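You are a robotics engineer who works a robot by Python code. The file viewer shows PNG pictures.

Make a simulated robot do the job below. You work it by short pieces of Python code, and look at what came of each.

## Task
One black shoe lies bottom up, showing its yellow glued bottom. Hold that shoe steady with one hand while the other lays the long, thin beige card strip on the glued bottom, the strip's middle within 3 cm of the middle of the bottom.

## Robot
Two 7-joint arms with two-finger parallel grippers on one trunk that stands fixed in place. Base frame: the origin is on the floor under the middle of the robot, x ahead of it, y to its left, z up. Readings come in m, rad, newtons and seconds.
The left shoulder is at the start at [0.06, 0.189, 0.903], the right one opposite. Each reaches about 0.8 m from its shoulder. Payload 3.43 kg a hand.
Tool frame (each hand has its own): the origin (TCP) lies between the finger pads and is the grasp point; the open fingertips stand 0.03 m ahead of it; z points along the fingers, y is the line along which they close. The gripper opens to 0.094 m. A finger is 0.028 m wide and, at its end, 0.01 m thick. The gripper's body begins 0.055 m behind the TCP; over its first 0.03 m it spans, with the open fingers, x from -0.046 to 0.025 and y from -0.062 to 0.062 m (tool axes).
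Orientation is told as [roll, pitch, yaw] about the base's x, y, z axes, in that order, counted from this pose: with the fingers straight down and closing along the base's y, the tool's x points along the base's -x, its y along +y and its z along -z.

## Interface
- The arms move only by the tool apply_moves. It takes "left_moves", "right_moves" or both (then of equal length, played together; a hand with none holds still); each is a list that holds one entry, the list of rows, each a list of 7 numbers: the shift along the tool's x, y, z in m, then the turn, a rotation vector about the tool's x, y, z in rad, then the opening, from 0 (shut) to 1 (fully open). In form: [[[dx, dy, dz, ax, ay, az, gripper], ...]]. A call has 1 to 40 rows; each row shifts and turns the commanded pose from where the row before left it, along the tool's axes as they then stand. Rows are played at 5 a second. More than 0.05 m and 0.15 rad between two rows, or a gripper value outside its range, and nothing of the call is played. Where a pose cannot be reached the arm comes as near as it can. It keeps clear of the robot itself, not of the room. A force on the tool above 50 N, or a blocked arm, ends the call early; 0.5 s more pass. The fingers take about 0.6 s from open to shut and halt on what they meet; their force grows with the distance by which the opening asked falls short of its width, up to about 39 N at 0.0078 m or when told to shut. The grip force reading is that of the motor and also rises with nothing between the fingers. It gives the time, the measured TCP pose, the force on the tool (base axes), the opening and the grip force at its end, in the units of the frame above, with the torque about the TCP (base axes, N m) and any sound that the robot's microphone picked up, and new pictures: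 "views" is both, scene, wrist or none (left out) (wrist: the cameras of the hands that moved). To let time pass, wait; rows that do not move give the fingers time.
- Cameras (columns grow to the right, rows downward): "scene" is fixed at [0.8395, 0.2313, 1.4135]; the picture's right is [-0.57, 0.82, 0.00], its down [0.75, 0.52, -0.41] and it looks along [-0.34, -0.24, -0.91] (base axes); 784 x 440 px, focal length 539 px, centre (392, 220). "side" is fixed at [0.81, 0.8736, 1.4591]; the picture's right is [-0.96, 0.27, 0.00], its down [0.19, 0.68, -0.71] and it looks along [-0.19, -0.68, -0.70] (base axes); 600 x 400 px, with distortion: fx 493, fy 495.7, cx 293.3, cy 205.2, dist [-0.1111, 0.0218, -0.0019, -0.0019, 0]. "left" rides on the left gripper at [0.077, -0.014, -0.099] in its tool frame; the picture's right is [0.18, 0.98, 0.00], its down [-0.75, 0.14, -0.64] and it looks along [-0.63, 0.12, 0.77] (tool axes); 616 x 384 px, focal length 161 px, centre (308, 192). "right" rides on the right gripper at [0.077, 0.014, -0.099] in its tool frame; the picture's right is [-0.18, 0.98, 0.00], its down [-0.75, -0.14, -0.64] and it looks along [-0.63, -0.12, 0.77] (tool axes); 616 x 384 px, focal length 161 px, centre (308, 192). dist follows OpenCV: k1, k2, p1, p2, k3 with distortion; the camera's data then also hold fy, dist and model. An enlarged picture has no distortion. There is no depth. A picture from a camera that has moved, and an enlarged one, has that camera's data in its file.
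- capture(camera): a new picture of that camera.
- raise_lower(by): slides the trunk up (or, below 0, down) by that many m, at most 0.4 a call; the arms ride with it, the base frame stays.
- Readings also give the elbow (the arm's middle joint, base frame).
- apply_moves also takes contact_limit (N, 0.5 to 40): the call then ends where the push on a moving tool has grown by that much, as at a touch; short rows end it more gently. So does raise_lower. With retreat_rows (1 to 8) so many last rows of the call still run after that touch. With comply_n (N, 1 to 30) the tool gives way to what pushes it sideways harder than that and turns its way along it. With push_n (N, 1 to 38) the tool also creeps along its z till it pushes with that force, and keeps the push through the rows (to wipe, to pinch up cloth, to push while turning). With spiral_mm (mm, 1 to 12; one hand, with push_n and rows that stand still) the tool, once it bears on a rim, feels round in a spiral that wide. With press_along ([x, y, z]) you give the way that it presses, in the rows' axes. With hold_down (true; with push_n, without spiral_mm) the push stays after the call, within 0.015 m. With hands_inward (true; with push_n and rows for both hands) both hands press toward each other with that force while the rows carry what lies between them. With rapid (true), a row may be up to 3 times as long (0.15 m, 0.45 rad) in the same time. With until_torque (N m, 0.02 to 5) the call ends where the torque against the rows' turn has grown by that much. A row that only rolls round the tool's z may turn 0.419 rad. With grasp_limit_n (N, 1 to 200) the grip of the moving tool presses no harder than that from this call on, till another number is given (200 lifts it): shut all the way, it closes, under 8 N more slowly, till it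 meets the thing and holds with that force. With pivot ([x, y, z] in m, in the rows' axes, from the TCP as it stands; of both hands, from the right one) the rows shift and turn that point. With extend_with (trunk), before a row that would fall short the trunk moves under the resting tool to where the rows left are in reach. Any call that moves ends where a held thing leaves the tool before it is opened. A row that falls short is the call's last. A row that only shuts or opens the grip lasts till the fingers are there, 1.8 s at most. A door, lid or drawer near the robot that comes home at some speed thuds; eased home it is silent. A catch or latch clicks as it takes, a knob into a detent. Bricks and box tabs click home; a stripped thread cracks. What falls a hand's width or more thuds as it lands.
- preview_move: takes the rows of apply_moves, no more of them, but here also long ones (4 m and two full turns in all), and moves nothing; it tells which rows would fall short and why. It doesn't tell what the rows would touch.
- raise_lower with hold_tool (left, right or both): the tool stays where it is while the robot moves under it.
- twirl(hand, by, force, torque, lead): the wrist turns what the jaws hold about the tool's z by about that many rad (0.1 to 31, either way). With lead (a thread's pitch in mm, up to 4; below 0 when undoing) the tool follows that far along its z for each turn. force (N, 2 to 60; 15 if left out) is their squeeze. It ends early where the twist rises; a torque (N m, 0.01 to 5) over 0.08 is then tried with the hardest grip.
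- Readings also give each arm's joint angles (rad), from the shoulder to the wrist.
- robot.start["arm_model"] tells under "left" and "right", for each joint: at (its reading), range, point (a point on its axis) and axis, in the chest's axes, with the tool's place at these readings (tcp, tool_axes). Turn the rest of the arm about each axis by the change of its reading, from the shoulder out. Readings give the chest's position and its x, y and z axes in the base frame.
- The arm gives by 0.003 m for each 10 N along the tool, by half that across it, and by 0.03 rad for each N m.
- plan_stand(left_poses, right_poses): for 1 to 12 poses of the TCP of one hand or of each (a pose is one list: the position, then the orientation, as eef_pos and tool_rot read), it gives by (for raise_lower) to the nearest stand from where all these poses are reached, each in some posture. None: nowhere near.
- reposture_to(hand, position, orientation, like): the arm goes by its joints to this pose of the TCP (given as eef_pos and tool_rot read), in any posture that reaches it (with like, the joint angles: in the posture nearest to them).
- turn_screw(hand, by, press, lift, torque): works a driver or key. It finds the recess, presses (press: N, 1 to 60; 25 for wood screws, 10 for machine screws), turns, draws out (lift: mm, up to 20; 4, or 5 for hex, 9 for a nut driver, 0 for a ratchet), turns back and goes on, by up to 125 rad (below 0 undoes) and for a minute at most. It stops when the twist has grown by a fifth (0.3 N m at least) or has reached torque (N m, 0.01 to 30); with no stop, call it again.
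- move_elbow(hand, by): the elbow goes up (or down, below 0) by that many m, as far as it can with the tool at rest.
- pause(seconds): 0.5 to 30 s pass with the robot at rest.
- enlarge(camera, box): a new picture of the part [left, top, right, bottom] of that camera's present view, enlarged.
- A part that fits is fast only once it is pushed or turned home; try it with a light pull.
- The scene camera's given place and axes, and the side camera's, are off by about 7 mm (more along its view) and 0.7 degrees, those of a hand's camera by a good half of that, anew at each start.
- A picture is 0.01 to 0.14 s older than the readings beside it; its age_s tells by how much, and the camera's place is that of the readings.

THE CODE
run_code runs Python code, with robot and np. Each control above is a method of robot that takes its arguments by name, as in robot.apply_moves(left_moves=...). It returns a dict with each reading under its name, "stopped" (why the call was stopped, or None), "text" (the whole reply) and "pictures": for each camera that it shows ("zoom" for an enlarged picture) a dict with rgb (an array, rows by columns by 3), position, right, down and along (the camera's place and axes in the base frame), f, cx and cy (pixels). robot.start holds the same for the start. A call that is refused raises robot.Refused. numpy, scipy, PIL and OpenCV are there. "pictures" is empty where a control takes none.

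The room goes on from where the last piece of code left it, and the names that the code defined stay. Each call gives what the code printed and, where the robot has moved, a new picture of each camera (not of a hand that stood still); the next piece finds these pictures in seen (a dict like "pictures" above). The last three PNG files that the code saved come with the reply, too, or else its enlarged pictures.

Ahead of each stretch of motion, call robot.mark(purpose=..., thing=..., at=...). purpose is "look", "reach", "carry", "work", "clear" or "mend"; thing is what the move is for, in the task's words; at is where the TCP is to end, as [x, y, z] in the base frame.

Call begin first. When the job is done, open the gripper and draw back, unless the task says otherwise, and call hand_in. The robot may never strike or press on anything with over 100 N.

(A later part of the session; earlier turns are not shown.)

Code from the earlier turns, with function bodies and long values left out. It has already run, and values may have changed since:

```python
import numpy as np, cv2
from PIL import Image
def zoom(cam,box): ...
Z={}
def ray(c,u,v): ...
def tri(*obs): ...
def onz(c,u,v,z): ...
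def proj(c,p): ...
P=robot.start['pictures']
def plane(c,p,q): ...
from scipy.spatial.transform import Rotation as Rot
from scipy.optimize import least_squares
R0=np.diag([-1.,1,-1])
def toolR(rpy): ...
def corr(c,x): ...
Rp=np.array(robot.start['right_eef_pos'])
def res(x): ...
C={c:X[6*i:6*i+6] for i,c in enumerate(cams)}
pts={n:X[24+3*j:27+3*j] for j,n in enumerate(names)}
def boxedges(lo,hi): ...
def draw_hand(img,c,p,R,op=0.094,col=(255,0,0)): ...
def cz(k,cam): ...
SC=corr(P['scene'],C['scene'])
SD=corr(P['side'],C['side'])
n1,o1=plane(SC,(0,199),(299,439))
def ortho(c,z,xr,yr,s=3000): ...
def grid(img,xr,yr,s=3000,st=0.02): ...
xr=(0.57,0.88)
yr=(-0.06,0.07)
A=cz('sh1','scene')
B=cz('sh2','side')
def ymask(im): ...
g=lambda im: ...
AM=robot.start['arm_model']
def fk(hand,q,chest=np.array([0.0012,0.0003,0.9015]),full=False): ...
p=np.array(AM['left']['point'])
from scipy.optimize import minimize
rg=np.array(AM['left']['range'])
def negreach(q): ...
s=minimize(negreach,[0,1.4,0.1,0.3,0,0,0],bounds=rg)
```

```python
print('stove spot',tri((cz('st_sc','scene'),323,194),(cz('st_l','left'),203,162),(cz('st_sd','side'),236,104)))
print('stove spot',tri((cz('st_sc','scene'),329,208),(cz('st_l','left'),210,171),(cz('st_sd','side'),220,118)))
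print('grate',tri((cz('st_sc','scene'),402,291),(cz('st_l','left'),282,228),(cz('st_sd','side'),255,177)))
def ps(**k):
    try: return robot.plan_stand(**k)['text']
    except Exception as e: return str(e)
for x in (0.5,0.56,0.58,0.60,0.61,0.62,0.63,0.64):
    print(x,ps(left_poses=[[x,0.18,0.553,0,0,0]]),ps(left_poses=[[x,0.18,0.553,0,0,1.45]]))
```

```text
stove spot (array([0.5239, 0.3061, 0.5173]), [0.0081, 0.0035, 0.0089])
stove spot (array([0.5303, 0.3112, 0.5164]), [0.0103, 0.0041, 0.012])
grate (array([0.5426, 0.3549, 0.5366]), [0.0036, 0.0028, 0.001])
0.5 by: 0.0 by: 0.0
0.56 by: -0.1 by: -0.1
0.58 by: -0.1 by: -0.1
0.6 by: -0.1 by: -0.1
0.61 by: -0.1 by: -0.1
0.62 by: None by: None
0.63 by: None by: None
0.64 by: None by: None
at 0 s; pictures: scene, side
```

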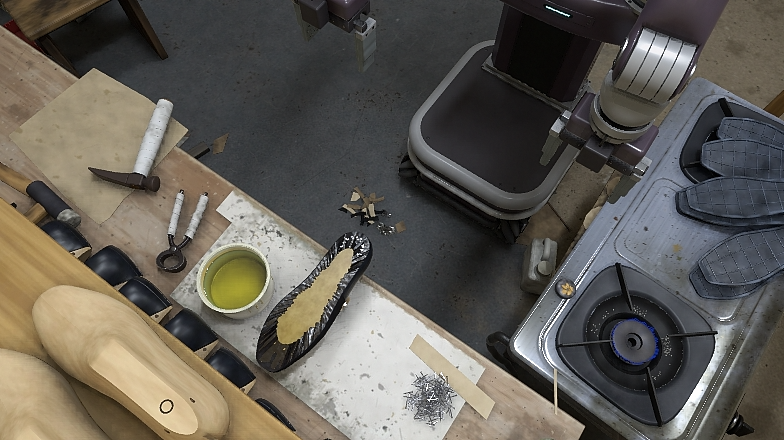

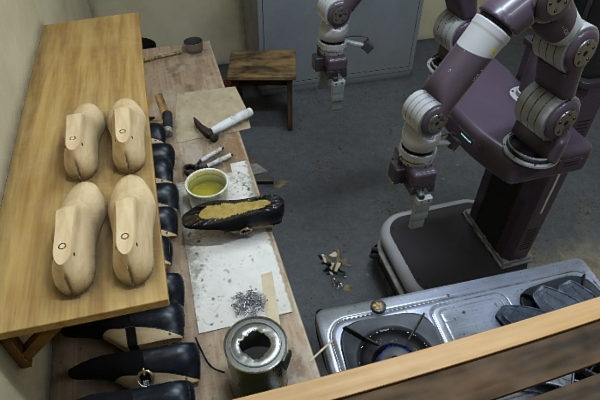

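```python
print('stove spot',tri((cz('st_sc','scene'),323,194),(cz('st_l','left'),203,162)))
print('stove spot',tri((cz('st_sc','scene'),329,208),(cz('st_l','left'),210,171)))
xr=(0.48,0.66);yr=(0.27,0.43)
rows=[]
for z in (0.50,0.52):
    rows.append(np.hstack([grid(g(ortho(cz(k,c),z,xr,yr,2500)),xr,yr,2500,0.04) for k,c in[('st_sc','scene'),('st_l','left'),('st_sd','side')]]))
Image.fromarray(np.vstack(rows)).save('stove.png')
def ik(hand,p,R,chz=None,q0=None,margin=0.0,wreg=1e-3):
    rg=np.array(AM[hand]['range']);lo=rg[:,0]+margin;hi=rg[:,1]-margin
    q0=np.clip(np.array(AM[hand]['at']) if q0 is None else np.array(q0),lo+1e-4,hi-1e-4)
    free=chz is None
    def f(x):
        t,Rt=fk(hand,x[:7],np.array([0.0012,0.0003,x[7] if free else chz]))
        return np.concatenate([(t-p)*5,Rot.from_matrix(Rt@R.T).as_rotvec(),wreg*(x[:7]-q0)])
    if free: s=least_squares(f,np.r_[q0,0.8],bounds=(np.r_[lo,0.43],np.r_[hi,1.4]))
    else: s=least_squares(f,q0,bounds=(lo,hi))
    return s.x,np.linalg.norm(s.fun[:3])/5,np.linalg.norm(s.fun[3:6])
for x in (0.6,0.61,0.62,0.63,0.64):
    print(x,ik('left',np.array([x,0.18,0.553]),R0))
```

```text
stove spot (array([0.5186, 0.3071, 0.52  ]), [0.0037, 0.0037])
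stove spot (array([0.523 , 0.3122, 0.5207]), [0.0039, 0.0039])
0.6 (array([-0.0169,  1.0688,  0.0929,  1.021 ,  0.0002,  0.9599,  0.0168,
        0.7762]), np.float64(6.674704287408853e-07), np.float64(4.660457016710731e-06))
0.61 (array([-0.0166,  1.1916,  0.0334,  0.9577,  0.0002,  0.9599,  0.0165,
        0.8039]), np.float64(9.903111705814262e-07), np.float64(7.273178177202974e-06))
0.62 (array([-0.0163,  1.3918, -0.0836,  0.8745,  0.0002,  0.9599,  0.0162,
        0.8479]), np.float64(2.4987271208539664e-06), np.float64(1.9694942948807945e-05))
0.63 (array([-0.0161,  1.5716, -0.2146,  0.8097,  0.0002,  0.9599,  0.016 ,
        0.8803]), np.float64(0.0019573277389358257), np.float64(0.016039930510689335))
0.64 (array([-0.0158,  1.5718, -0.2148,  0.7875,  0.0002,  0.9599,  0.0157,
        0.8747]), np.float64(0.004744759853629348), np.float64(0.03822512823059407))
at 0 s; pictures: stove.png
```

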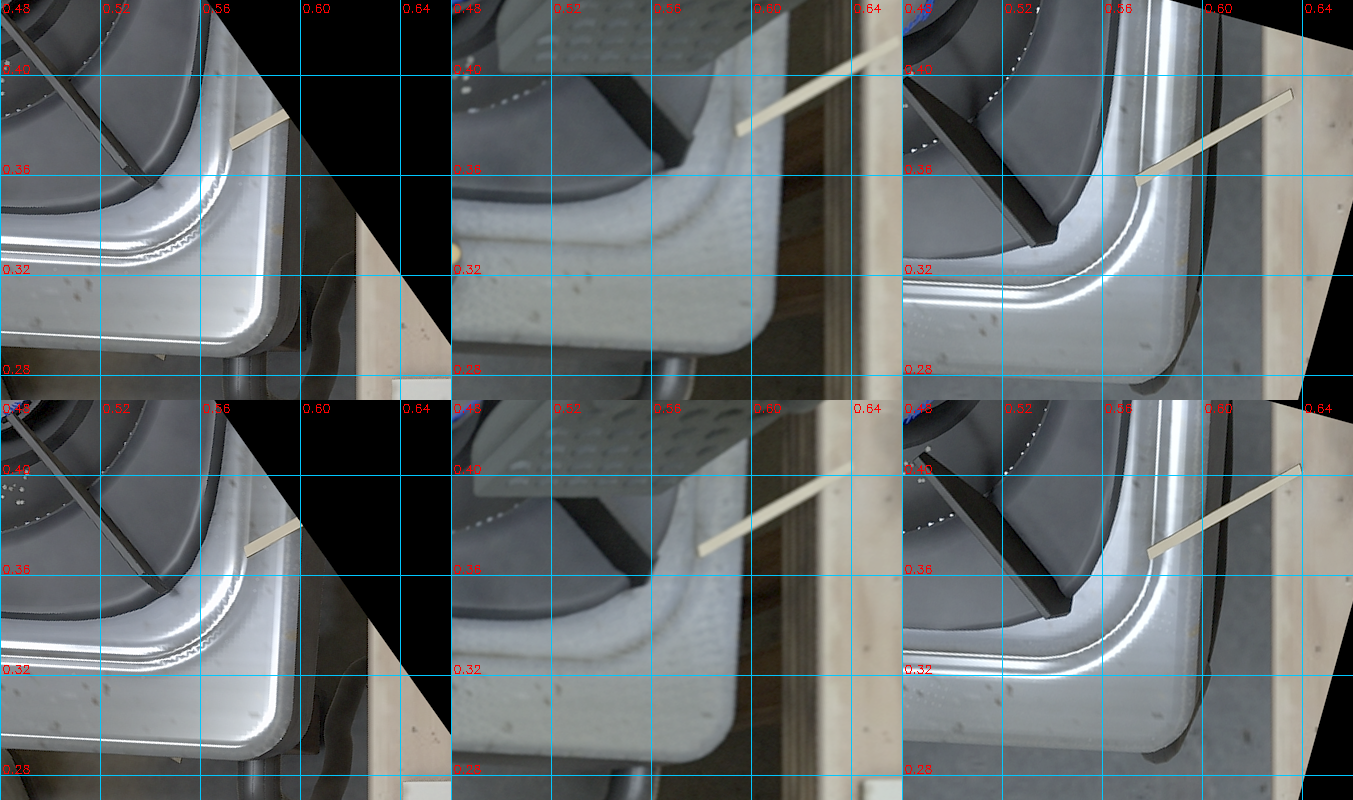

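```python
def hand_R(az,lean,roll=0,camtop=False):
    # fingers point along azimuth az, leaning from the vertical by lean; roll about that azimuth line
    R=Rot.from_euler('z',az,degrees=True).as_matrix()@Rot.from_euler('x',roll,degrees=True).as_matrix()@Rot.from_euler('y',-lean,degrees=True).as_matrix()@R0
    return R@np.diag([-1.,-1,1]) if camtop else R
def rpy(R): return Rot.from_matrix(R@R0.T).as_euler('xyz')
e0=(pts['c1']+pts['c2'])/2;e1=(pts['c3']+pts['c4'])/2
sd=(e1-e0)/np.linalg.norm(e1-e0);print(e0,e1,np.linalg.norm(e1-e0),np.degrees(np.arctan2(sd[1],sd[0])))
a_=cz('c','scene');b1=onz(a_,362,133,0.525);b2=onz(a_,297,246,0.525);print('board edge at strip',b1,b2,(b1-e0)@sd,(b2-e0)@sd)
def tcp_for_corner(G,R):
    # lowest corner of the fingertips at G
    s=1 if R[2,0]<0 else -1
    return G-R@np.array([0.013*s,0,0.029])
G=e0+sd*0.125;G[2]=0.52;print(G)
for lean in (25,35,45,55):
    for roll in (0,3):
        out=[]
        for psi in range(0,36,2):
            R=hand_R(83-psi,lean,roll)
            x,ep,er=ik('left',tcp_for_corner(G,R),R,q0=[0,1.1,0.1,0.9,0.5,0.9,-1],margin=0.03)
            if ep<3e-4 and er<2e-3: print(lean,roll,'psi',psi,x,R[:,2]);break
```

```text
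[0.6738 0.1581 0.525 ] [0.6939 0.3179 0.525 ] 0.1610316658526702 82.8303932305672
board edge at strip [0.6738 0.2775 0.525 ] [0.7038 0.2785 0.525 ] 0.11842128979786988 0.12313481248376353
[0.6894 0.2822 0.52  ]
25 0 psi 18 [ 0.0236  1.5353 -0.1868  0.443   2.7197 -1.1803 -1.9018  0.755 ] [ 0.1786  0.383  -0.9063]
25 3 psi 34 [ 0.0341  1.4325 -0.0913  0.6473 -0.4402  0.9299  1.0357  0.7899] [ 0.2415  0.3501 -0.9051]
35 0 psi 10 [-0.0425  1.5551 -0.2027  0.3858  2.5256 -1.289  -1.6836  0.7259] [ 0.1677  0.5485 -0.8192]
35 3 psi 16 [-0.0421  1.5185 -0.1721  0.4897  2.5056 -1.1921 -1.739   0.7454] [ 0.1847  0.5447 -0.818 ]
45 0 psi 8 [-0.0982  1.5186 -0.1729  0.4743  2.3265 -1.2814 -1.506   0.7167] [ 0.183   0.683  -0.7071]
45 3 psi 12 [-0.0981  1.5037 -0.1588  0.518   2.314  -1.2399 -1.5588  0.7255] [ 0.1952  0.6806 -0.7061]
55 0 psi 6 [-0.1462  1.5704 -0.2137  0.3452  2.1723 -1.4298 -1.5098  0.6648] [ 0.1843  0.7982 -0.5736]
55 3 psi 10 [-0.1456  1.4872 -0.1454  0.5377  2.1372 -1.3049 -1.4408  0.6972] [ 0.2108  0.7921 -0.5728]
at 0 s; pictures: none, as the robot has not moved
```

```python
def ik2(hand,p,R,flip=False,chz=None,q0=None,margin=0.03):
    rg=np.array(AM[hand]['range']);lo=rg[:,0]+margin;hi=rg[:,1]-margin
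    if flip: hi[5]=-0.2
    else: lo[4]=-1.5;hi[4]=1.5
    if q0 is None: q0=[0,1.4,-0.1,0.6,2.4,-1.2,-1.5] if flip else [0,1.3,0,0.8,-0.7,0.9,1.3]
    q0=np.clip(q0,lo+1e-3,hi-1e-3);free=chz is None
    def f(x):
        t,Rt=fk(hand,x[:7],np.array([0.0012,0.0003,x[7] if free else chz]))
        return np.concatenate([(t-p)*5,Rot.from_matrix(Rt@R.T).as_rotvec(),1e-3*(x[:7]-q0)])
    s=least_squares(f,np.r_[q0,0.8],bounds=(np.r_[lo,0.43],np.r_[hi,1.4])) if free else least_squares(f,q0,bounds=(lo,hi))
    return s.x,np.linalg.norm(s.fun[:3])/5,np.linalg.norm(s.fun[3:6])
G=e0+sd*0.138;G[2]=0.52;print(G)
for flip in (False,True):
  for lean in (35,45,55):
    for roll in (0,-2,-4,-6):
        for psi in range(0,40,1):
            R=hand_R(83-psi,lean,roll)
            x,ep,er=ik2('left',tcp_for_corner(G,R),R,flip)
            if ep<3e-4 and er<2e-3: print(flip,lean,roll,'psi',psi,np.round(x,2));break
```

```text
[0.691  0.2951 0.52  ]
False 35 0 psi 19 [-0.01  1.51 -0.15  0.69 -0.7   0.93  1.51  0.8 ]
False 35 -2 psi 16 [-0.01  1.48 -0.12  0.69 -0.7   0.93  1.58  0.8 ]
False 35 -4 psi 13 [-0.01  1.46 -0.1   0.7  -0.71  0.93  1.64  0.8 ]
False 35 -6 psi 10 [-0.01  1.44 -0.09  0.71 -0.72  0.93  1.71  0.79]
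False 45 0 psi 18 [-0.06  1.42 -0.05  0.77 -0.96  0.93  1.78  0.79]
False 45 -2 psi 16 [-0.06  1.39 -0.03  0.78 -0.96  0.93  1.83  0.78]
False 45 -4 psi 14 [-0.06  1.37 -0.02  0.78 -0.97  0.93  1.88  0.78]
False 45 -6 psi 12 [-0.06  1.36 -0.01  0.79 -0.97  0.93  1.93  0.78]
False 55 0 psi 21 [-0.1   1.27  0.09  0.89 -1.24  0.93  2.01  0.76]
False 55 -2 psi 19 [-0.1   1.43 -0.01  0.85 -1.26  0.93  2.09  0.8 ]
False 55 -4 psi 18 [-0.1   1.3   0.08  0.88 -1.25  0.93  2.11  0.77]
False 55 -6 psi 16 [-0.11  1.54 -0.17  0.91 -1.27  0.93  2.2   0.81]
True 35 0 psi 11 [-0.02  1.51 -0.18  0.44  2.52 -1.24 -1.7   0.72]
True 35 -2 psi 7 [-0.02  1.57 -0.21  0.34  2.53 -1.31 -1.66  0.72]
True 35 -4 psi 4 [-0.02  1.55 -0.21  0.37  2.53 -1.3  -1.59  0.72]
True 35 -6 psi 1 [-0.02  1.51 -0.18  0.42  2.52 -1.28 -1.5   0.72]
True 45 0 psi 8 [-0.08  1.48 -0.17  0.47  2.33 -1.29 -1.55  0.7 ]
True 45 -2 psi 5 [-0.08  1.57 -0.21  0.34  2.35 -1.36 -1.55  0.69]
True 45 -4 psi 3 [-0.08  1.53 -0.19  0.4   2.34 -1.34 -1.47  0.69]
True 45 -6 psi 1 [-0.08  1.49 -0.18  0.43  2.33 -1.33 -1.41  0.69]
True 55 0 psi 6 [-0.12  1.57 -0.21  0.34  2.17 -1.41 -1.52  0.66]
True 55 -2 psi 5 [-0.12  1.47 -0.17  0.46  2.16 -1.37 -1.43  0.66]
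True 55 -4 psi 3 [-0.12  1.52 -0.19  0.39  2.17 -1.4  -1.41  0.66]
True 55 -6 psi 2 [-0.12  1.44 -0.16  0.47  2.16 -1.38 -1.36  0.64]
at 0 s; pictures: none, as the robot has not moved
```

```python
Z['d']=zoom('scene',[375,295,505,430])
xr=(0.60,0.80);yr=(0.12,0.34)
Image.fromarray(grid(ortho(cz('d','scene'),0.5245,xr,yr,4000),xr,yr,4000,0.02)).save('strip_ortho.png')
def pose_rf(F,az,lean,op,roll=0):
    # lowest inner corner of the hand's right finger (tool -y side) at F
    R=hand_R(az,lean,roll);return F-R@np.array([0.0135,-op/2,0.03]),R
cand={'rake0':pose_rf(np.array([0.697,0.174,0.524]),55,25,0.094),
      'rake0up':pose_rf(np.array([0.697,0.174,0.56]),55,25,0.094),
      'rake1':pose_rf(np.array([0.627,0.19,0.52]),47,25,0.03),
      'place':pose_rf(np.array([0.65,-0.013,0.602]),0,23,0.03),
      'placeup':pose_rf(np.array([0.65,-0.013,0.66]),0,25,0.03)}
for chz in (0.74,0.78,0.82,0.86,0.90):
    print(chz)
    for k,(p,R) in cand.items():
        x,ep,er=ik2('left',p,R,chz=chz,q0=[0,1.1,0.1,1,0,0.7,0]);print('  ',k,np.round(x,2),round(ep,4),round(er,3))
    x,ep,er=ik('right',np.array([0.628,0.002,0.58]),hand_R(0,88),chz,q0=[-.4,0.9,0.4,1.6,0.5,-1.1,0]);print('   right',np.round(x,2),round(ep,4),round(er,3),fk('right',x,np.array([0,0,chz]),True)[2][3])
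print(ps(left_poses=[list(p)+list(rpy(R)) for p,R in cand.values()],right_poses=[[0.628,0.002,0.58]+list(rpy(hand_R(0,88)))]))
```

```text
0.74
   rake0 [-0.11  1.06  0.13  0.89 -0.49  0.9   1.35] 0.0 0.0
   rake0up [-0.11  1.15 -0.21  1.1  -0.48  0.93  1.32] 0.0005 0.005
   rake1 [-0.11  0.78  0.36  1.13 -0.57  0.68  1.34] 0.0 0.0
   place [-0.35  0.95  0.03  0.98 -0.19  0.81  0.45] 0.0 0.0
   placeup [-0.36  0.89 -0.02  0.97 -0.19  0.9   0.44] 0.0 0.0
   right [-0.48  0.97  0.37  1.49  0.51 -1.26 -0.15] 0.0 0.0 [ 0.3185 -0.0525  0.8337]
0.78
   rake0 [-0.11  1.12  0.17  0.85 -0.52  0.85  1.38] 0.0 0.0
   rake0up [-0.11  1.07  0.13  0.89 -0.49  0.89  1.35] 0.0 0.0
   rake1 [-0.11  0.83  0.45  1.05 -0.61  0.63  1.39] 0.0 0.0
   place [-0.35  0.99  0.07  0.99 -0.2   0.73  0.48] 0.0 0.0
   placeup [-0.36  0.9   0.03  1.02 -0.21  0.79  0.47] 0.0 0.0
   right [-0.48  1.09  0.37  1.41  0.5  -1.29 -0.13] 0.0 0.0 [ 0.3265 -0.0483  0.8377]
0.82
   rake0 [-0.11  1.21  0.19  0.79 -0.54  0.81  1.41] 0.0 0.0
   rake0up [-0.11  1.13  0.17  0.84 -0.52  0.84  1.39] 0.0 0.0
   rake1 [-0.11  0.89  0.54  0.94 -0.64  0.6   1.43] 0.0 0.0
   place [-0.35  1.04  0.1   0.99 -0.22  0.65  0.5 ] 0.0 0.0
   placeup [-0.36  0.93  0.08  1.04 -0.23  0.7   0.5 ] 0.0 0.0
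   right [-0.48  1.22  0.36  1.31  0.5  -1.31 -0.12] 0.0 0.0 [ 0.3312 -0.0458  0.84  ]
0.86
   rake0 [-0.11  1.31  0.2   0.7  -0.55  0.79  1.43] 0.0 0.0
   rake0up [-0.11  1.22  0.19  0.78 -0.54  0.81  1.42] 0.0 0.0
   rake1 [-0.11  0.98  0.6   0.82 -0.67  0.58  1.46] 0.0 0.0
   place [-0.35  1.1   0.13  0.95 -0.24  0.59  0.53] 0.0 0.0
   placeup [-0.36  0.98  0.12  1.03 -0.26  0.62  0.54] 0.0 0.0
   right [-0.48  1.36  0.33  1.2   0.5  -1.31 -0.12] 0.0 0.0 [ 0.3323 -0.0453  0.8405]
0.9
   rake0 [-0.11  1.45  0.16  0.6  -0.55  0.78  1.44] 0.0 0.0
   rake0up [-0.11  1.33  0.19  0.7  -0.55  0.79  1.43] 0.0 0.0
   rake1 [-0.11  1.09  0.63  0.69 -0.68  0.57  1.48] 0.0 0.0
   place [-0.35  1.19  0.15  0.9  -0.26  0.54  0.55] 0.0 0.0
   placeup [-0.36  1.03  0.16  1.   -0.28  0.55  0.57] 0.0 0.0
   right [-0.48  1.52  0.28  1.07  0.5  -1.3  -0.13] 0.0 0.0 [ 0.3292 -0.0469  0.839 ]
by: -0.1
at 0 s; pictures: scene, side, strip_ortho.png
```

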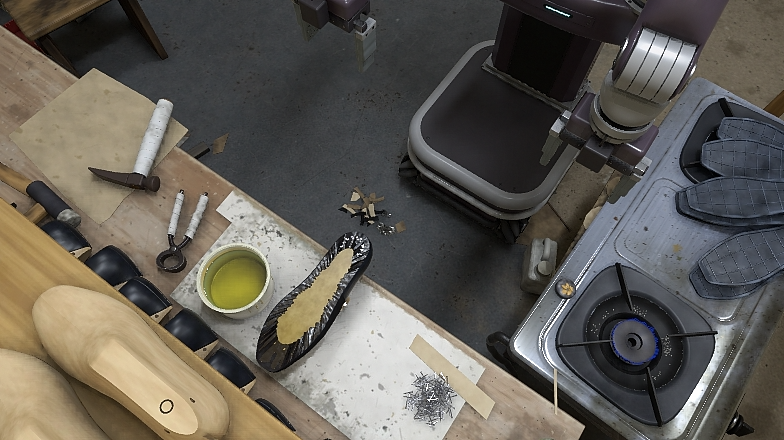

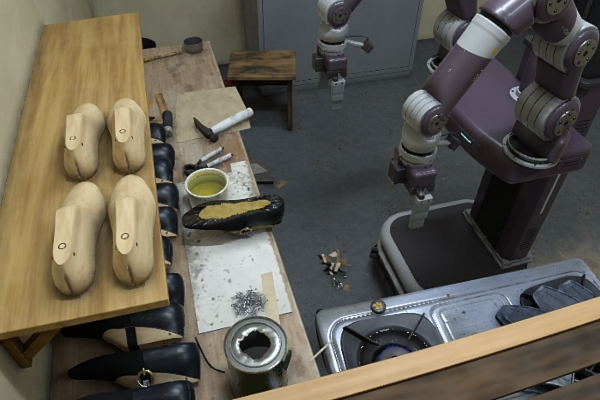

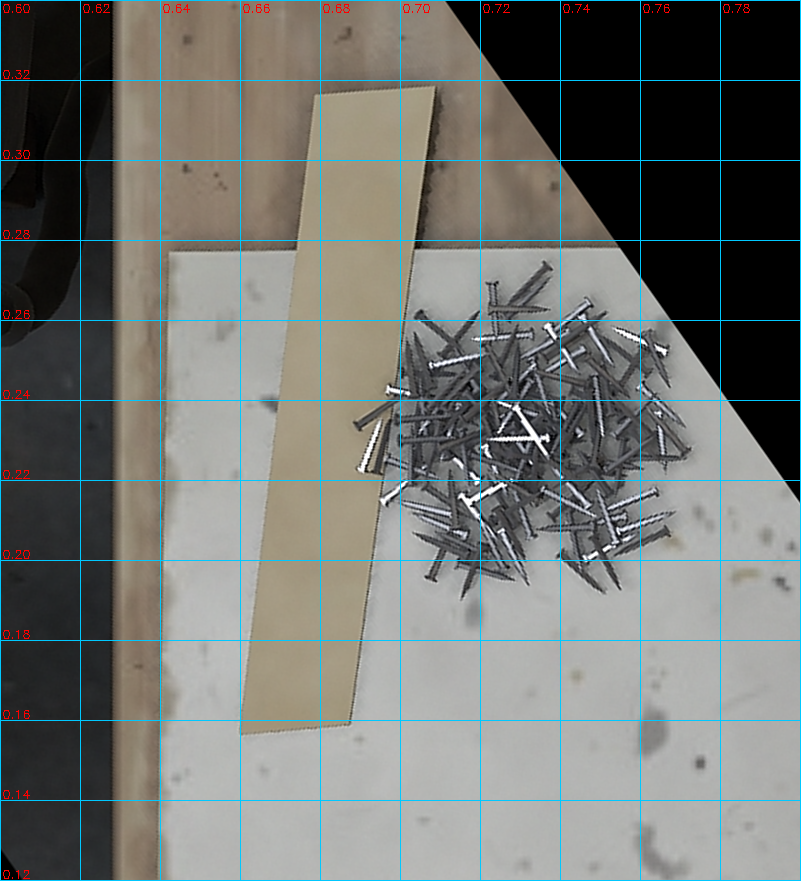

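```python
Z['rh']=zoom('side',[295,20,395,115])
img=np.ascontiguousarray(g(Z['rh']['rgb']));c=cz('rh','side');draw_hand(img,c,Rp,R0)
for a,b in boxedges([0.06,-0.012,-0.135],[0.10,0.04,-0.09]):
    A_=proj(c,Rp+R0@a);B_=proj(c,Rp+R0@b);cv2.line(img,tuple(int(t) for t in A_),tuple(int(t) for t in B_),(0,255,0),1)
Image.fromarray(img).save('rh.png')
from scipy.spatial.transform import Slerp
def rows_from(poses,ops):
    rows=[]
    for (p,R),(p2,R2),o in zip(poses[:-1],poses[1:],ops):
        rows.append([float(v) for v in list(R.T@(p2-p))+list(Rot.from_matrix(R.T@R2).as_rotvec())+[o]])
    return rows
def ease(t): return t*t*(3-2*t)
def slerp(Ra,Rb,t): return Ra@Rot.from_rotvec(t*Rot.from_matrix(Ra.T@Rb).as_rotvec()).as_matrix()
def cur(r,h): return np.array(r[h+'_eef_pos']),toolR(r[h+'_tool_rot'])
def show(r):
    print(r['text'])
def chk(rows): 
    a=np.array(rows);print(len(rows),'max step',np.linalg.norm(a[:,:3],axis=1).max(),np.linalg.norm(a[:,3:6],axis=1).max())
Rpre=(np.array([0.495,-0.02,0.585]),hand_R(6,86))
x,ep,er=ik('right',*Rpre,0.81,q0=[-.5,0.8,0.4,1.8,0.5,-1.2,0]);print(x,ep,er,fk('right',x,np.array([0,0,.81]),True)[2])
```

```text
[-0.5667  0.9585  0.5847  1.7825  0.4629 -1.6648  0.0823] 7.599375711093691e-08 7.154985629914552e-07 [array([ 0.059 , -0.1889,  0.7104]), array([ 0.0589, -0.1889,  0.8104]), array([ 0.1685, -0.119 ,  0.9018]), array([ 0.3032, -0.0334,  0.8716]), array([ 0.3187, -0.0236,  0.7803]), array([ 0.2904, -0.0417,  0.5993]), array([ 0.3599, -0.0344,  0.5945])]
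at 0 s; pictures: rh.png
```

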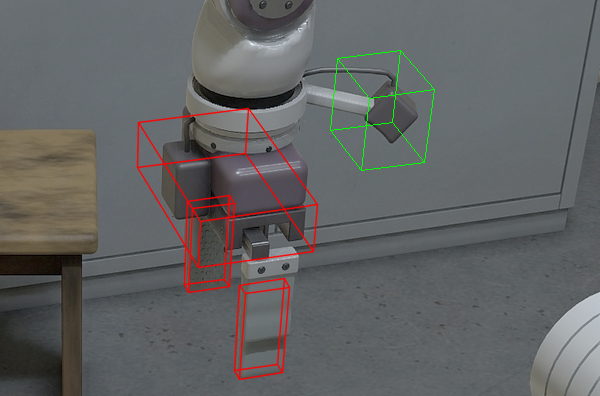

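```python
robot.mark(purpose='reach',thing='long beige card strip',at=[0.645,0.188,0.585])
r=robot.raise_lower(by=-0.09);show(r)
ch=np.array(r['chest position'])
N=18
pL,RL=cur(r,'left');pR,RR=cur(r,'right')
F0=np.array([0.697,0.173,0.524])
hov=pose_rf(F0+[0,0,0.025],55,25,0.094)
Lposes=[(pL,RL)]
for i in range(1,N+1):
    t=ease(i/N);p=pL+(hov[0]-pL)*t;p[2]=pL[2]+(hov[0][2]-pL[2])*t**1.6
    Lposes.append((p,slerp(RL,hov[1],t)))
q0=np.array(r['right_joint angles']);q1,_,_=ik('right',*Rpre,ch[2],q0=[-.5,0.8,0.4,1.8,0.5,-1.2,0])
Rposes=[]
for i in range(0,N+1):
    t=i/N;t=0.5*t+0.5*ease(t);q=q0+(q1-q0)*t
    q[4]=q0[4]+(q1[4]-q0[4])*ease(np.clip((t-0.45)/0.55,0,1))
    Rposes.append(fk('right',q,ch))
print(Rposes[0][0]-pR)
off=pR-Rposes[0][0];Rposes=[(p+off*(1-i/N),R) for i,(p,R) in enumerate(Rposes)];Rposes[0]=(pR,RR)
for p,R in Rposes: print(p,np.degrees(rpy(R)))
lr=rows_from(Lposes,[1.0]*N);rr=rows_from(Rposes,[1.0]*N);chk(lr);chk(rr)
print(hov[0])
print(robot.preview_move(left_moves=[lr],right_moves=[rr])['text'])
```

```text
t: 1.6
left_eef_pos: [0.39, 0.2371, 0.6837]
left_tool_rot: [-0.001, 0.002, -0.001]
left_wrist_force: [0.0, -0.5, 0.1]
left_ft_torque: [0.0, -0.02, 0.01]
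left_opening: 0.0942
left_finger_force: 0.1
left_joint angles: [0.147, 0.148, 0.445, 1.899, 0.0, 0.651, -0.147]
left_elbow: [0.2017, 0.2103, 1.0845]
right_eef_pos: [0.4229, -0.1596, 0.7088]
right_tool_rot: [-0.001, 0.001, 0.0]
right_wrist_force: [0.3, 0.2, 0.4]
right_ft_torque: [-0.01, 0.0, 0.01]
right_opening: 0.0938
right_finger_force: 0.0
right_joint angles: [-0.079, 0.22, 0.347, 1.796, 0.0, 0.778, 0.079]
right_elbow: [0.2087, -0.1761, 1.0842]
trunk travel left (down, up): [-0.385, 0.605]
chest position: [0.0002, 0.0, 0.8141]
chest axes: [[1.0, 0.0, -0.0013], [0.0, 1.0, 0.0], [0.0013, 0.0, 1.0]]
[-0.0009 -0.0005  0.0031]
[ 0.4229 -0.1596  0.7088] [-0.0573  0.0573  0.    ]
[ 0.4341 -0.1528  0.698 ] [ 0.2179 -2.8168  0.8912]
[ 0.4475 -0.1438  0.6851] [ 0.4905 -6.2369  1.9897]
[ 0.4622 -0.1327  0.6706] [  0.8179 -10.2653   3.2622]
[ 0.4773 -0.1194  0.6555] [  1.2004 -14.8147   4.6698]
[ 0.4919 -0.1042  0.6404] [  1.6411 -19.7977   6.1723]
[ 0.5051 -0.0873  0.626 ] [  2.1476 -25.1268   7.727 ]
[ 0.5161 -0.0692  0.6129] [  2.7324 -30.7142   9.2877]
[ 0.5243 -0.0504  0.6013] [  3.415  -36.4718  10.8027]
[ 0.5295 -0.0325  0.5918] [  4.4669 -42.2904  11.4573]
[ 0.5327 -0.0194  0.5844] [  6.2818 -48.031    9.5199]
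[ 0.5343 -0.013   0.5789] [  8.3442 -53.6339   5.7859]
[ 0.5339 -0.0126  0.5755] [ 10.1637 -59.1074   1.3821]
[ 0.5311 -0.0161  0.574 ] [ 11.3931 -64.4822  -2.6129]
[ 0.5258 -0.0207  0.5745] [ 11.8369 -69.7253  -5.3626]
[ 0.5186 -0.0241  0.5764] [ 11.3698 -74.7013  -6.3279]
[ 0.5103 -0.025   0.5793] [  9.7887 -79.205   -5.177 ]
[ 0.5018 -0.0235  0.5823] [  6.546  -83.0273  -1.5024]
[ 0.494  -0.0203  0.585 ] [ -0.0001 -86.       6.0001]
18 max step 0.024346737023983264 0.0870758453285056
18 max step 0.02593463048979277 0.10940943639957415
[0.6582 0.1996 0.5819]
every row is in reach
at 2 s; pictures: scene, right, left, side
```

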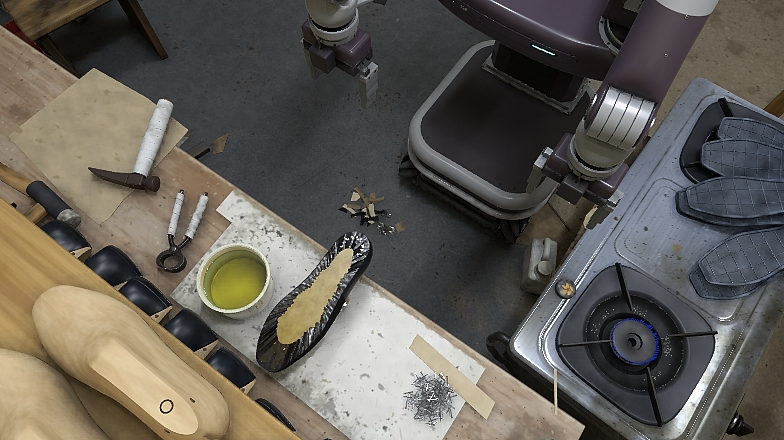

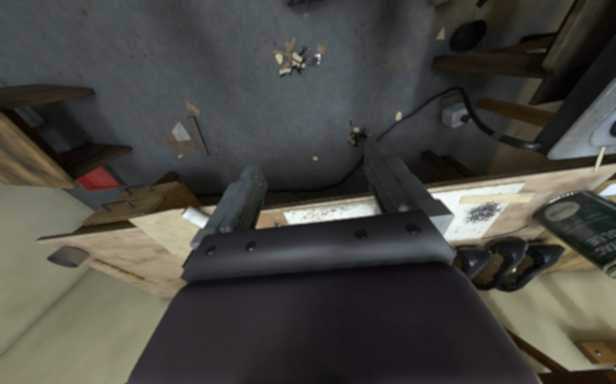

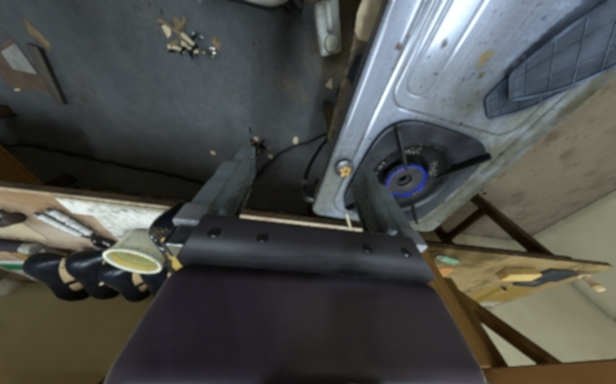

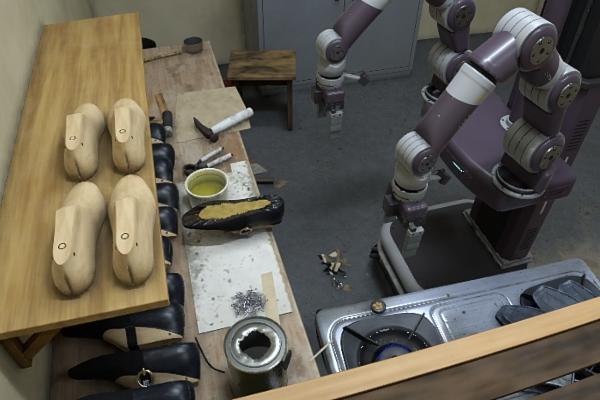

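```python
Rpre=(np.array([0.505,-0.02,0.585]),hand_R(6,86))
Rposes=[(pR,RR)];q=q0.copy()
for i in range(1,N+1):
    t=ease(i/N);p=pR+(Rpre[0]-pR)*t
    azr=np.degrees(np.arctan2(p[1]+0.189,p[0]-0.059))
    w=ease(np.clip((t-0.45)/0.55,0,1));az=azr*(1-w)+6*w
    R=hand_R(az,86*t)@Rot.from_euler('z',az*(1-t),degrees=True).as_matrix()
    Rposes.append((p,R));q,ep,er=ik('right',p,R,ch[2],q0=q);print(np.round(q,2),np.round(np.degrees(rpy(R)),1))
rr=rows_from(Rposes,[1.0]*N);chk(rr)
pv=robot.preview_move(left_moves=[lr],right_moves=[rr])['text'];print(pv)
if 'every row is in reach' in pv:
    robot.mark(purpose='reach',thing='long beige card strip (left hand) and the shoe heel (right hand)',at=[float(v) for v in hov[0]])
    r=robot.apply_moves(left_moves=[lr],right_moves=[rr],views='none');show(r)
```

```text
[-0.08  0.22  0.36  1.8   0.    0.75  0.08] [ 0.1 -0.8  0. ]
[-0.09  0.21  0.37  1.82  0.    0.69  0.09] [ 0.3 -2.9  0.2]
[-0.11  0.19  0.39  1.85  0.    0.6   0.1 ] [ 0.6 -6.3  0.4]
[-0.12  0.16  0.42  1.88  0.    0.48  0.11] [  1.2 -10.8   0.8]
[-0.14  0.14  0.47  1.92  0.    0.33  0.12] [  2.  -16.1   1.3]
[-0.17  0.12  0.51  1.96  0.    0.16  0.12] [  2.9 -22.1   1.9]
[-0.19  0.12  0.57  1.99 -0.02 -0.04  0.14] [  4.  -28.6   2.7]
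[-0.22  0.12  0.64  2.   -0.   -0.25  0.13] [  5.2 -35.5   3.5]
[-0.24  0.15  0.72  1.99  0.01 -0.47  0.12] [  6.3 -42.6   4.3]
[-0.28  0.19  0.8   1.95  0.04 -0.69  0.09] [  6.8 -49.8   4.8]
[-0.32  0.26  0.88  1.9   0.11 -0.89  0.06] [  6.6 -56.8   4.9]
[-0.38  0.34  0.94  1.82  0.19 -1.07  0.04] [  5.9 -63.6   4.7]
[-0.43  0.43  0.98  1.73  0.27 -1.21  0.03] [  4.8 -69.7   4.3]
[-0.48  0.52  1.01  1.63  0.34 -1.33  0.02] [  3.7 -75.1   3.9]
[-0.51  0.61  1.02  1.55  0.4  -1.42  0.02] [  2.7 -79.6   3.9]
[-0.53  0.67  1.02  1.48  0.43 -1.48  0.02] [  1.7 -83.    4.4]
[-0.54  0.72  1.02  1.44  0.44 -1.51  0.01] [  0.6 -85.2   5.4]
[-0.55  0.73  1.02  1.42  0.44 -1.53  0.01] [  0. -86.   6.]
18 max step 0.016917630759583194 0.12743757575863715
every row is in reach
t: 6.3
left_eef_pos: [0.6569, 0.2015, 0.5817]
left_tool_rot: [-0.002, -0.441, 0.961]
left_wrist_force: [0.2, -0.1, 0.1]
left_ft_torque: [0.01, -0.01, 0.01]
left_opening: 0.0942
left_finger_force: 0.1
left_joint angles: [-0.108, 1.101, 0.206, 0.853, -0.529, 0.829, 1.4]
left_elbow: [0.3625, 0.1572, 0.8875]
right_eef_pos: [0.5043, -0.0216, 0.5874]
right_tool_rot: [0.02, -1.498, 0.087]
right_wrist_force: [-1.0, -0.4, 0.8]
right_ft_torque: [0.02, 0.0, -0.02]
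right_opening: 0.0938
right_finger_force: 0.0
right_joint angles: [-0.546, 0.672, 1.073, 1.408, 0.44, -1.51, 0.007]
right_elbow: [0.2739, -0.0585, 0.8688]
left joints allow a turn about the tool's z of: [4.363, -1.571]
right joints allow a turn about the tool's z of: [2.967, -2.967]
trunk travel left (down, up): [-0.385, 0.605]
chest position: [0.0019, -0.0001, 0.8105]
chest axes: [[1.0, 0.0, -0.002], [0.0, 1.0, -0.0002], [0.002, 0.0002, 1.0]]
at 6 s; pictures: scene, right, left, side
```

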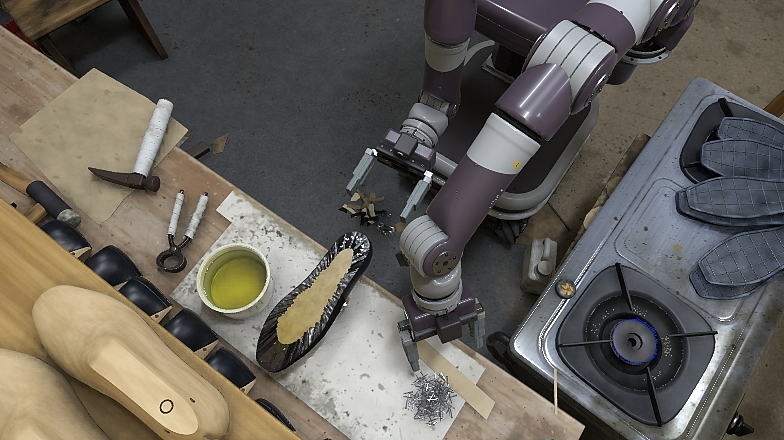

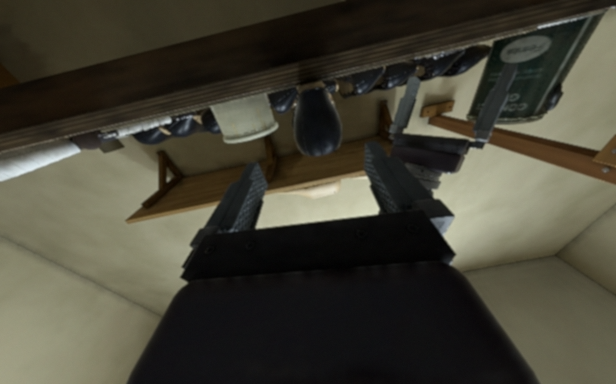

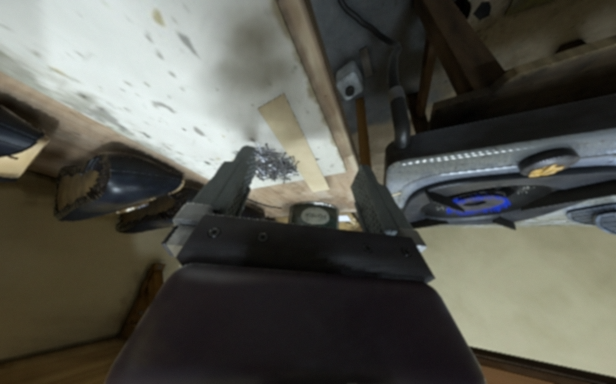

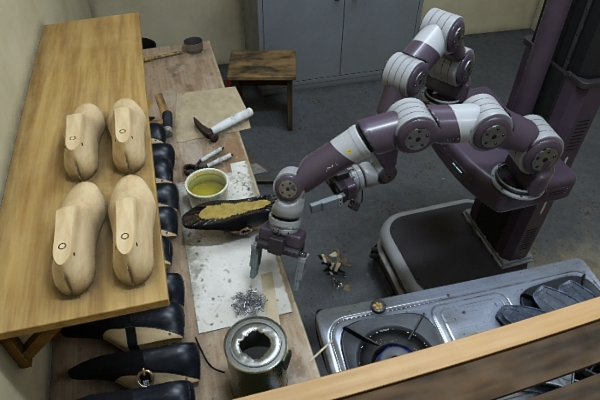

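```python
def wcorr(c,hand,R):
    x=C[hand];M=R@R0.T
    return corr(c,np.r_[M@x[:3],M@x[3:]])
pL,RL=cur(r,'left');pR,RR=cur(r,'right')
Z['l3']=zoom('left',[220,80,400,200]);Z['s3']=zoom('scene',[385,305,505,420]);Z['r3']=zoom('right',[240,70,400,180])
def poly(img,c,P3,col=(255,0,0),closed=True):
    a=np.array([proj(c,p) for p in P3]);cv2.polylines(img,[np.round(a*16).astype(np.int32)],closed,col,1,cv2.LINE_AA,4)
strip=[pts[k] for k in('c1','c2','c4','c3')]
for k,c in(('l3',wcorr(Z['l3'],'left',RL)),('s3',cz('s3','scene'))):
    img=np.ascontiguousarray(Z[k]['rgb']).copy();poly(img,c,strip);draw_hand(img,c,pL,RL,col=(0,255,0))
    poly(img,c,[[0.642,0.277,0.524],[0.640,0.1,0.524]],(0,0,255),False)
    Image.fromarray(img).save(k+'.png')
c=wcorr(Z['r3'],'right',RR);img=np.ascontiguousarray(g(Z['r3']['rgb']));draw_hand(img,c,pR,RR,col=(0,255,0))
for z in (0.601,0.58,0.56,0.524):
    poly(img,c,[[0.625,-0.028,z],[0.625,0.032,z]],closed=False)
poly(img,c,[[0.625,0.002,0.524],[0.625,0.002,0.601]],closed=False)
Image.fromarray(img).save('r3.png')
```

```text
at 6 s; pictures: l3.png, s3.png, r3.png
```

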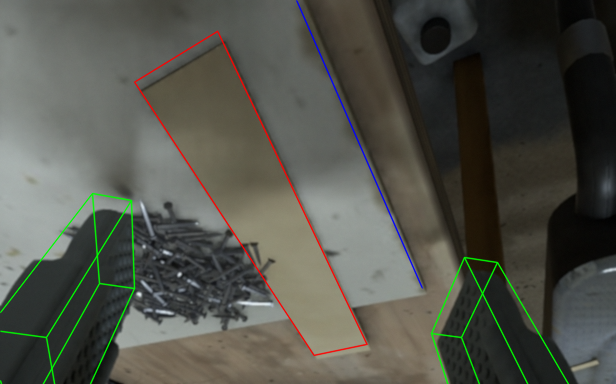

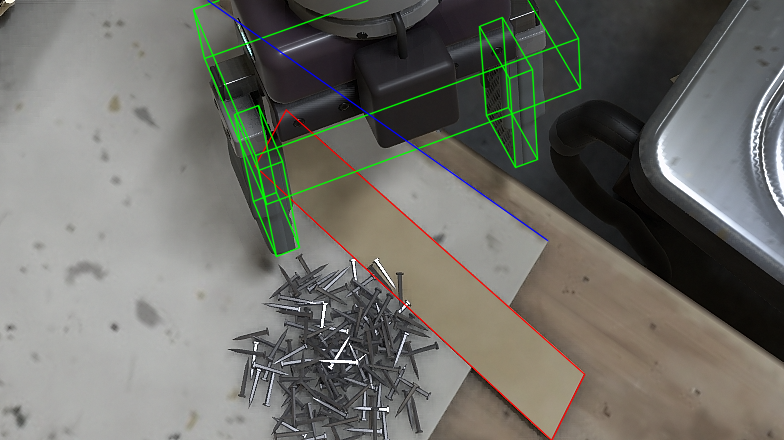

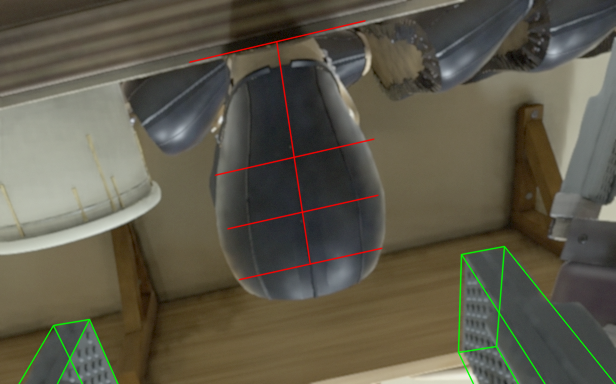

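```python
def corner(p,R,op,side=-1): return p+R@np.array([0.0135,side*op/2,0.03])
print(corner(pL,RL,0.0942),corner(pL,RL,0.0942,1))
Rk=hand_R(55,25,-0.7)
print('left finger lower by',(Rk@np.array([0,0.094,0]))[2])
Fz=[0.543,0.537,0.532,0.529,0.5275,0.5262,0.525,0.524,0.523,0.522,0.521,0.520,0.519]
poses=[(pL,RL)]
Fa=corner(pL,RL,0.0942)
for i,z in enumerate(Fz):
    w=min(1,(i+1)/3);F=Fa*(1-w)+np.array([0.697,0.174,0])*w;F[2]=z
    R=slerp(RL,Rk,w);poses.append((F-R@np.array([0.0135,-0.0471,0.03]),R))
rows=rows_from(poses,[1.0]*len(Fz));chk(rows)
robot.mark(purpose='reach',thing='long beige card strip',at=[float(v) for v in poses[-5][0]])
r=robot.apply_moves(left_moves=[rows],contact_limit=2.5,views='none');show(r)
pL,RL=cur(r,'left');print(corner(pL,RL,0.0942),corner(pL,RL,0.0942,1))
```

```text
[0.6959 0.1749 0.5489] [0.6187 0.229  0.5487]
left finger lower by -0.0011483980785132338
13 max step 0.006174767956379815 0.003803431387861774
t: 8.9
left_eef_pos: [0.6578, 0.1997, 0.5566]
left_tool_rot: [-0.011, -0.433, 0.966]
left_wrist_force: [0.1, 0.9, 0.2]
left_ft_torque: [-0.01, -0.03, 0.03]
left_opening: 0.0942
left_finger_force: 0.0
left_joint angles: [-0.108, 1.154, 0.213, 0.824, -0.538, 0.796, 1.421]
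left_elbow: [0.3659, 0.1551, 0.8751]
right_eef_pos: [0.5043, -0.0216, 0.5873]
right_tool_rot: [0.02, -1.498, 0.087]
right_wrist_force: [-0.7, -0.9, -0.8]
right_ft_torque: [0.01, -0.03, 0.02]
right_opening: 0.0938
right_finger_force: 0.1
right_joint angles: [-0.546, 0.672, 1.073, 1.408, 0.44, -1.51, 0.007]
right_elbow: [0.2739, -0.0585, 0.8688]
left joints allow a turn about the tool's z of: [4.363, -1.571]
trunk travel left (down, up): [-0.382, 0.608]
chest position: [0.0019, -0.0001, 0.8105]
chest axes: [[1.0, 0.0, -0.0021], [0.0, 1.0, -0.0003], [0.0021, 0.0003, 1.0]]
stopped in row 10 (left hand): the force on the tool changed by as much as was asked; the commanded pose now lies on the row's line, as far along as the tool got
[0.6969 0.1728 0.5242] [0.6196 0.2267 0.5232]
at 9 s; pictures: scene, left, side
```

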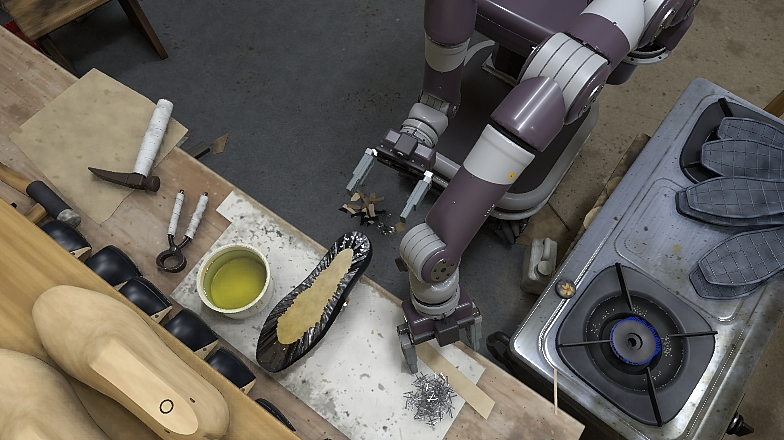

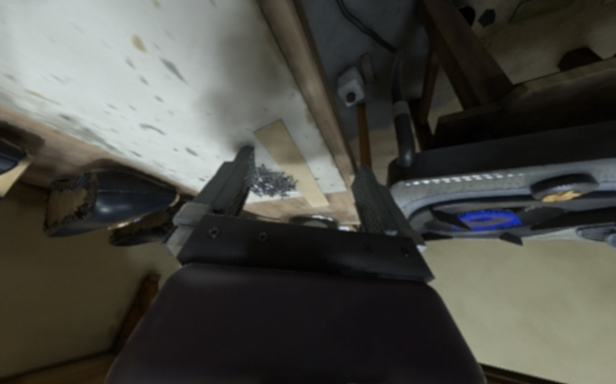

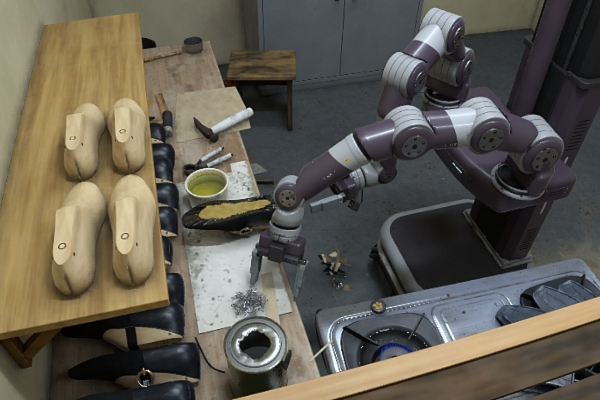

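```python
Fa=corner(pL,RL,0.0942);Fb=np.array([0.650,0.177,Fa[2]])
n=12;poses=[(pL,RL),(pL,RL)]
for i in range(1,n+1):
    t=i/n;t=0.5*t+0.5*ease(t);poses.append((pL+(Fb-Fa)*t,RL))
rows=rows_from(poses,[1.0]*(n+1));chk(rows)
robot.mark(purpose='work',thing='long beige card strip: slide its end to the edge to pinch it',at=[float(v) for v in poses[-1][0]])
r=robot.apply_moves(left_moves=[rows],push_n=3,views='none');show(r)
pL,RL=cur(r,'left');print(corner(pL,RL,0.0942),corner(pL,RL,0.0942,1))
Z['l4']=zoom('left',[220,90,400,220]);Z['s4']=zoom('scene',[385,305,515,425]);Z['d4']=zoom('side',[225,245,325,330])
```

```text
13 max step 0.0048754098439515595 0.0
t: 11.8
left_eef_pos: [0.6126, 0.2046, 0.5551]
left_tool_rot: [-0.028, -0.438, 0.971]
left_wrist_force: [1.4, -0.5, 7.4]
left_ft_torque: [-0.19, -0.27, 0.02]
left_opening: 0.0942
left_finger_force: 0.0
left_joint angles: [-0.106, 0.92, 0.394, 1.063, -0.661, 0.627, 1.587]
left_elbow: [0.3469, 0.1567, 0.9107]
right_eef_pos: [0.5041, -0.0217, 0.5876]
right_tool_rot: [0.021, -1.498, 0.085]
right_wrist_force: [0.4, 0.6, -0.4]
right_ft_torque: [-0.02, 0.05, -0.02]
right_opening: 0.0938
right_finger_force: 0.0
right_joint angles: [-0.546, 0.674, 1.073, 1.407, 0.44, -1.51, 0.007]
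right_elbow: [0.2739, -0.0585, 0.8688]
left joints allow a turn about the tool's z of: [4.538, -1.571]
trunk travel left (down, up): [-0.382, 0.608]
chest position: [0.002, -0.0005, 0.8104]
chest axes: [[1.0, 0.0001, -0.0013], [-0.0001, 1.0, -0.0001], [0.0013, 0.0001, 1.0]]
[0.6521 0.1775 0.5234] [0.575  0.2316 0.521 ]
at 12 s; pictures: scene, left, side, 065_zoom.png, 066_zoom.png, 067_zoom.png
```

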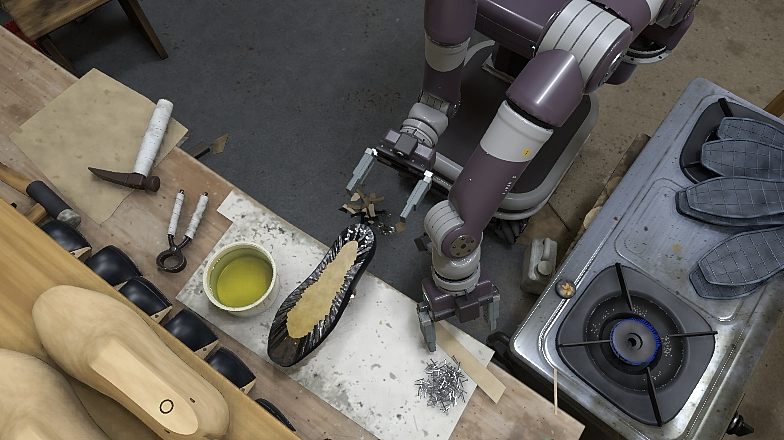

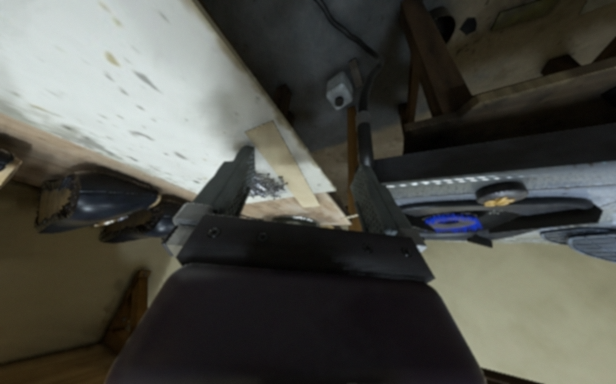

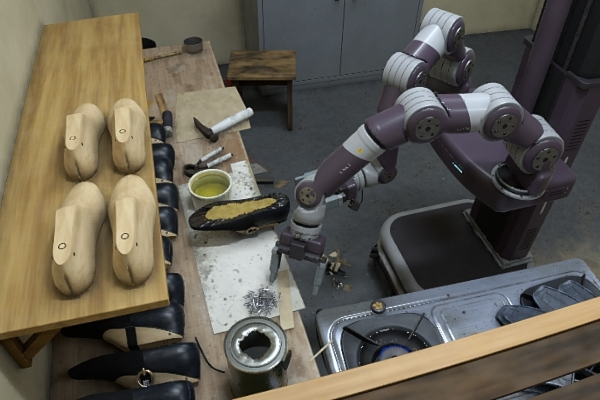

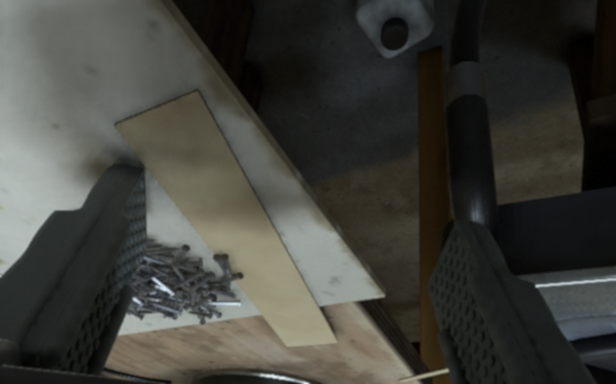

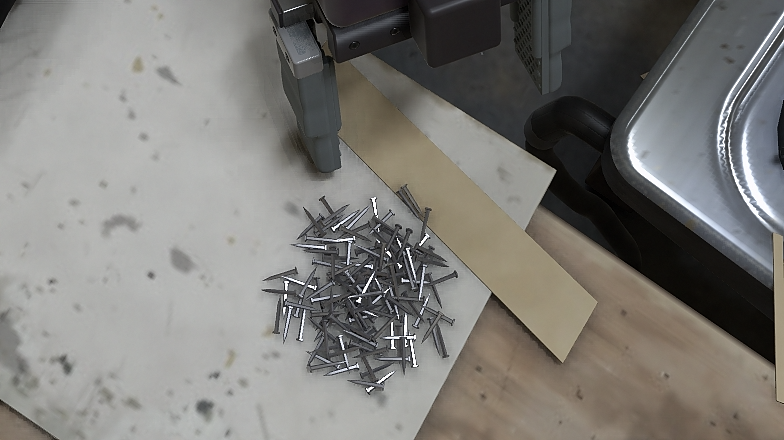

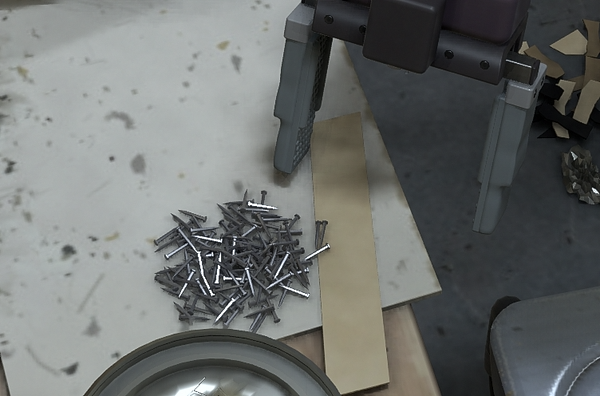

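```python
Z['s5']=zoom('scene',[150,170,530,440])
Z['sh4']=zoom('scene',[235,212,395,372])
xr=(0.56,0.90);yr=(-0.33,0.35)
def ortho_full(c,z,xr,yr,s):
    return ortho(c,z,xr,yr,s)
a0=grid(ortho(SC,0.524,xr,yr,1500),xr,yr,1500,0.04);a1=grid(ortho(cz('s5','scene'),0.524,xr,yr,1500),xr,yr,1500,0.04)
Image.fromarray(np.hstack([a0,a1])).save('cmp.png')
xr=(0.56,0.76);yr=(0.12,0.34)
Image.fromarray(grid(ortho(cz('s4','scene'),0.5245,xr,yr,4000),xr,yr,4000,0.02)).save('strip_ortho.png')
cl=wcorr(Z['l4'],'left',RL);cs=cz('s4','scene');cd=cz('d4','side')
print('c1',tri((cl,197,90),(cd,360,112)),onz(cd,360,112,0.525),onz(cl,197,90,0.525))
print('c2',tri((cl,115,123),(cd,313,122)),onz(cd,313,122,0.525),onz(cl,115,123,0.525))
print('c3',tri((cl,337,342),(cs,597,301),(cd,389,383)))
print('c4',tri((cl,288,346),(cs,563,362)))
print('bc',tri((cl,385,296),(cs,556,171),(cd,441,290)))
```

```text
c1 (array([0.6215, 0.1628, 0.5269]), [0.0009, 0.0009]) [0.6218 0.1607 0.525 ] [0.622  0.1643 0.525 ]
c2 (array([0.6471, 0.1631, 0.5277]), [0.0004, 0.0004]) [0.6469 0.1606 0.525 ] [0.6494 0.165  0.525 ]
c3 (array([0.6494, 0.3197, 0.5267]), [0.0016, 0.0013, 0.0012])
c4 (array([0.6783, 0.3201, 0.527 ]), [0.0015, 0.0015])
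bc (array([0.6113, 0.2767, 0.5258]), [0.0019, 0.0012, 0.001])
at 12 s; pictures: cmp.png, strip_ortho.png
```

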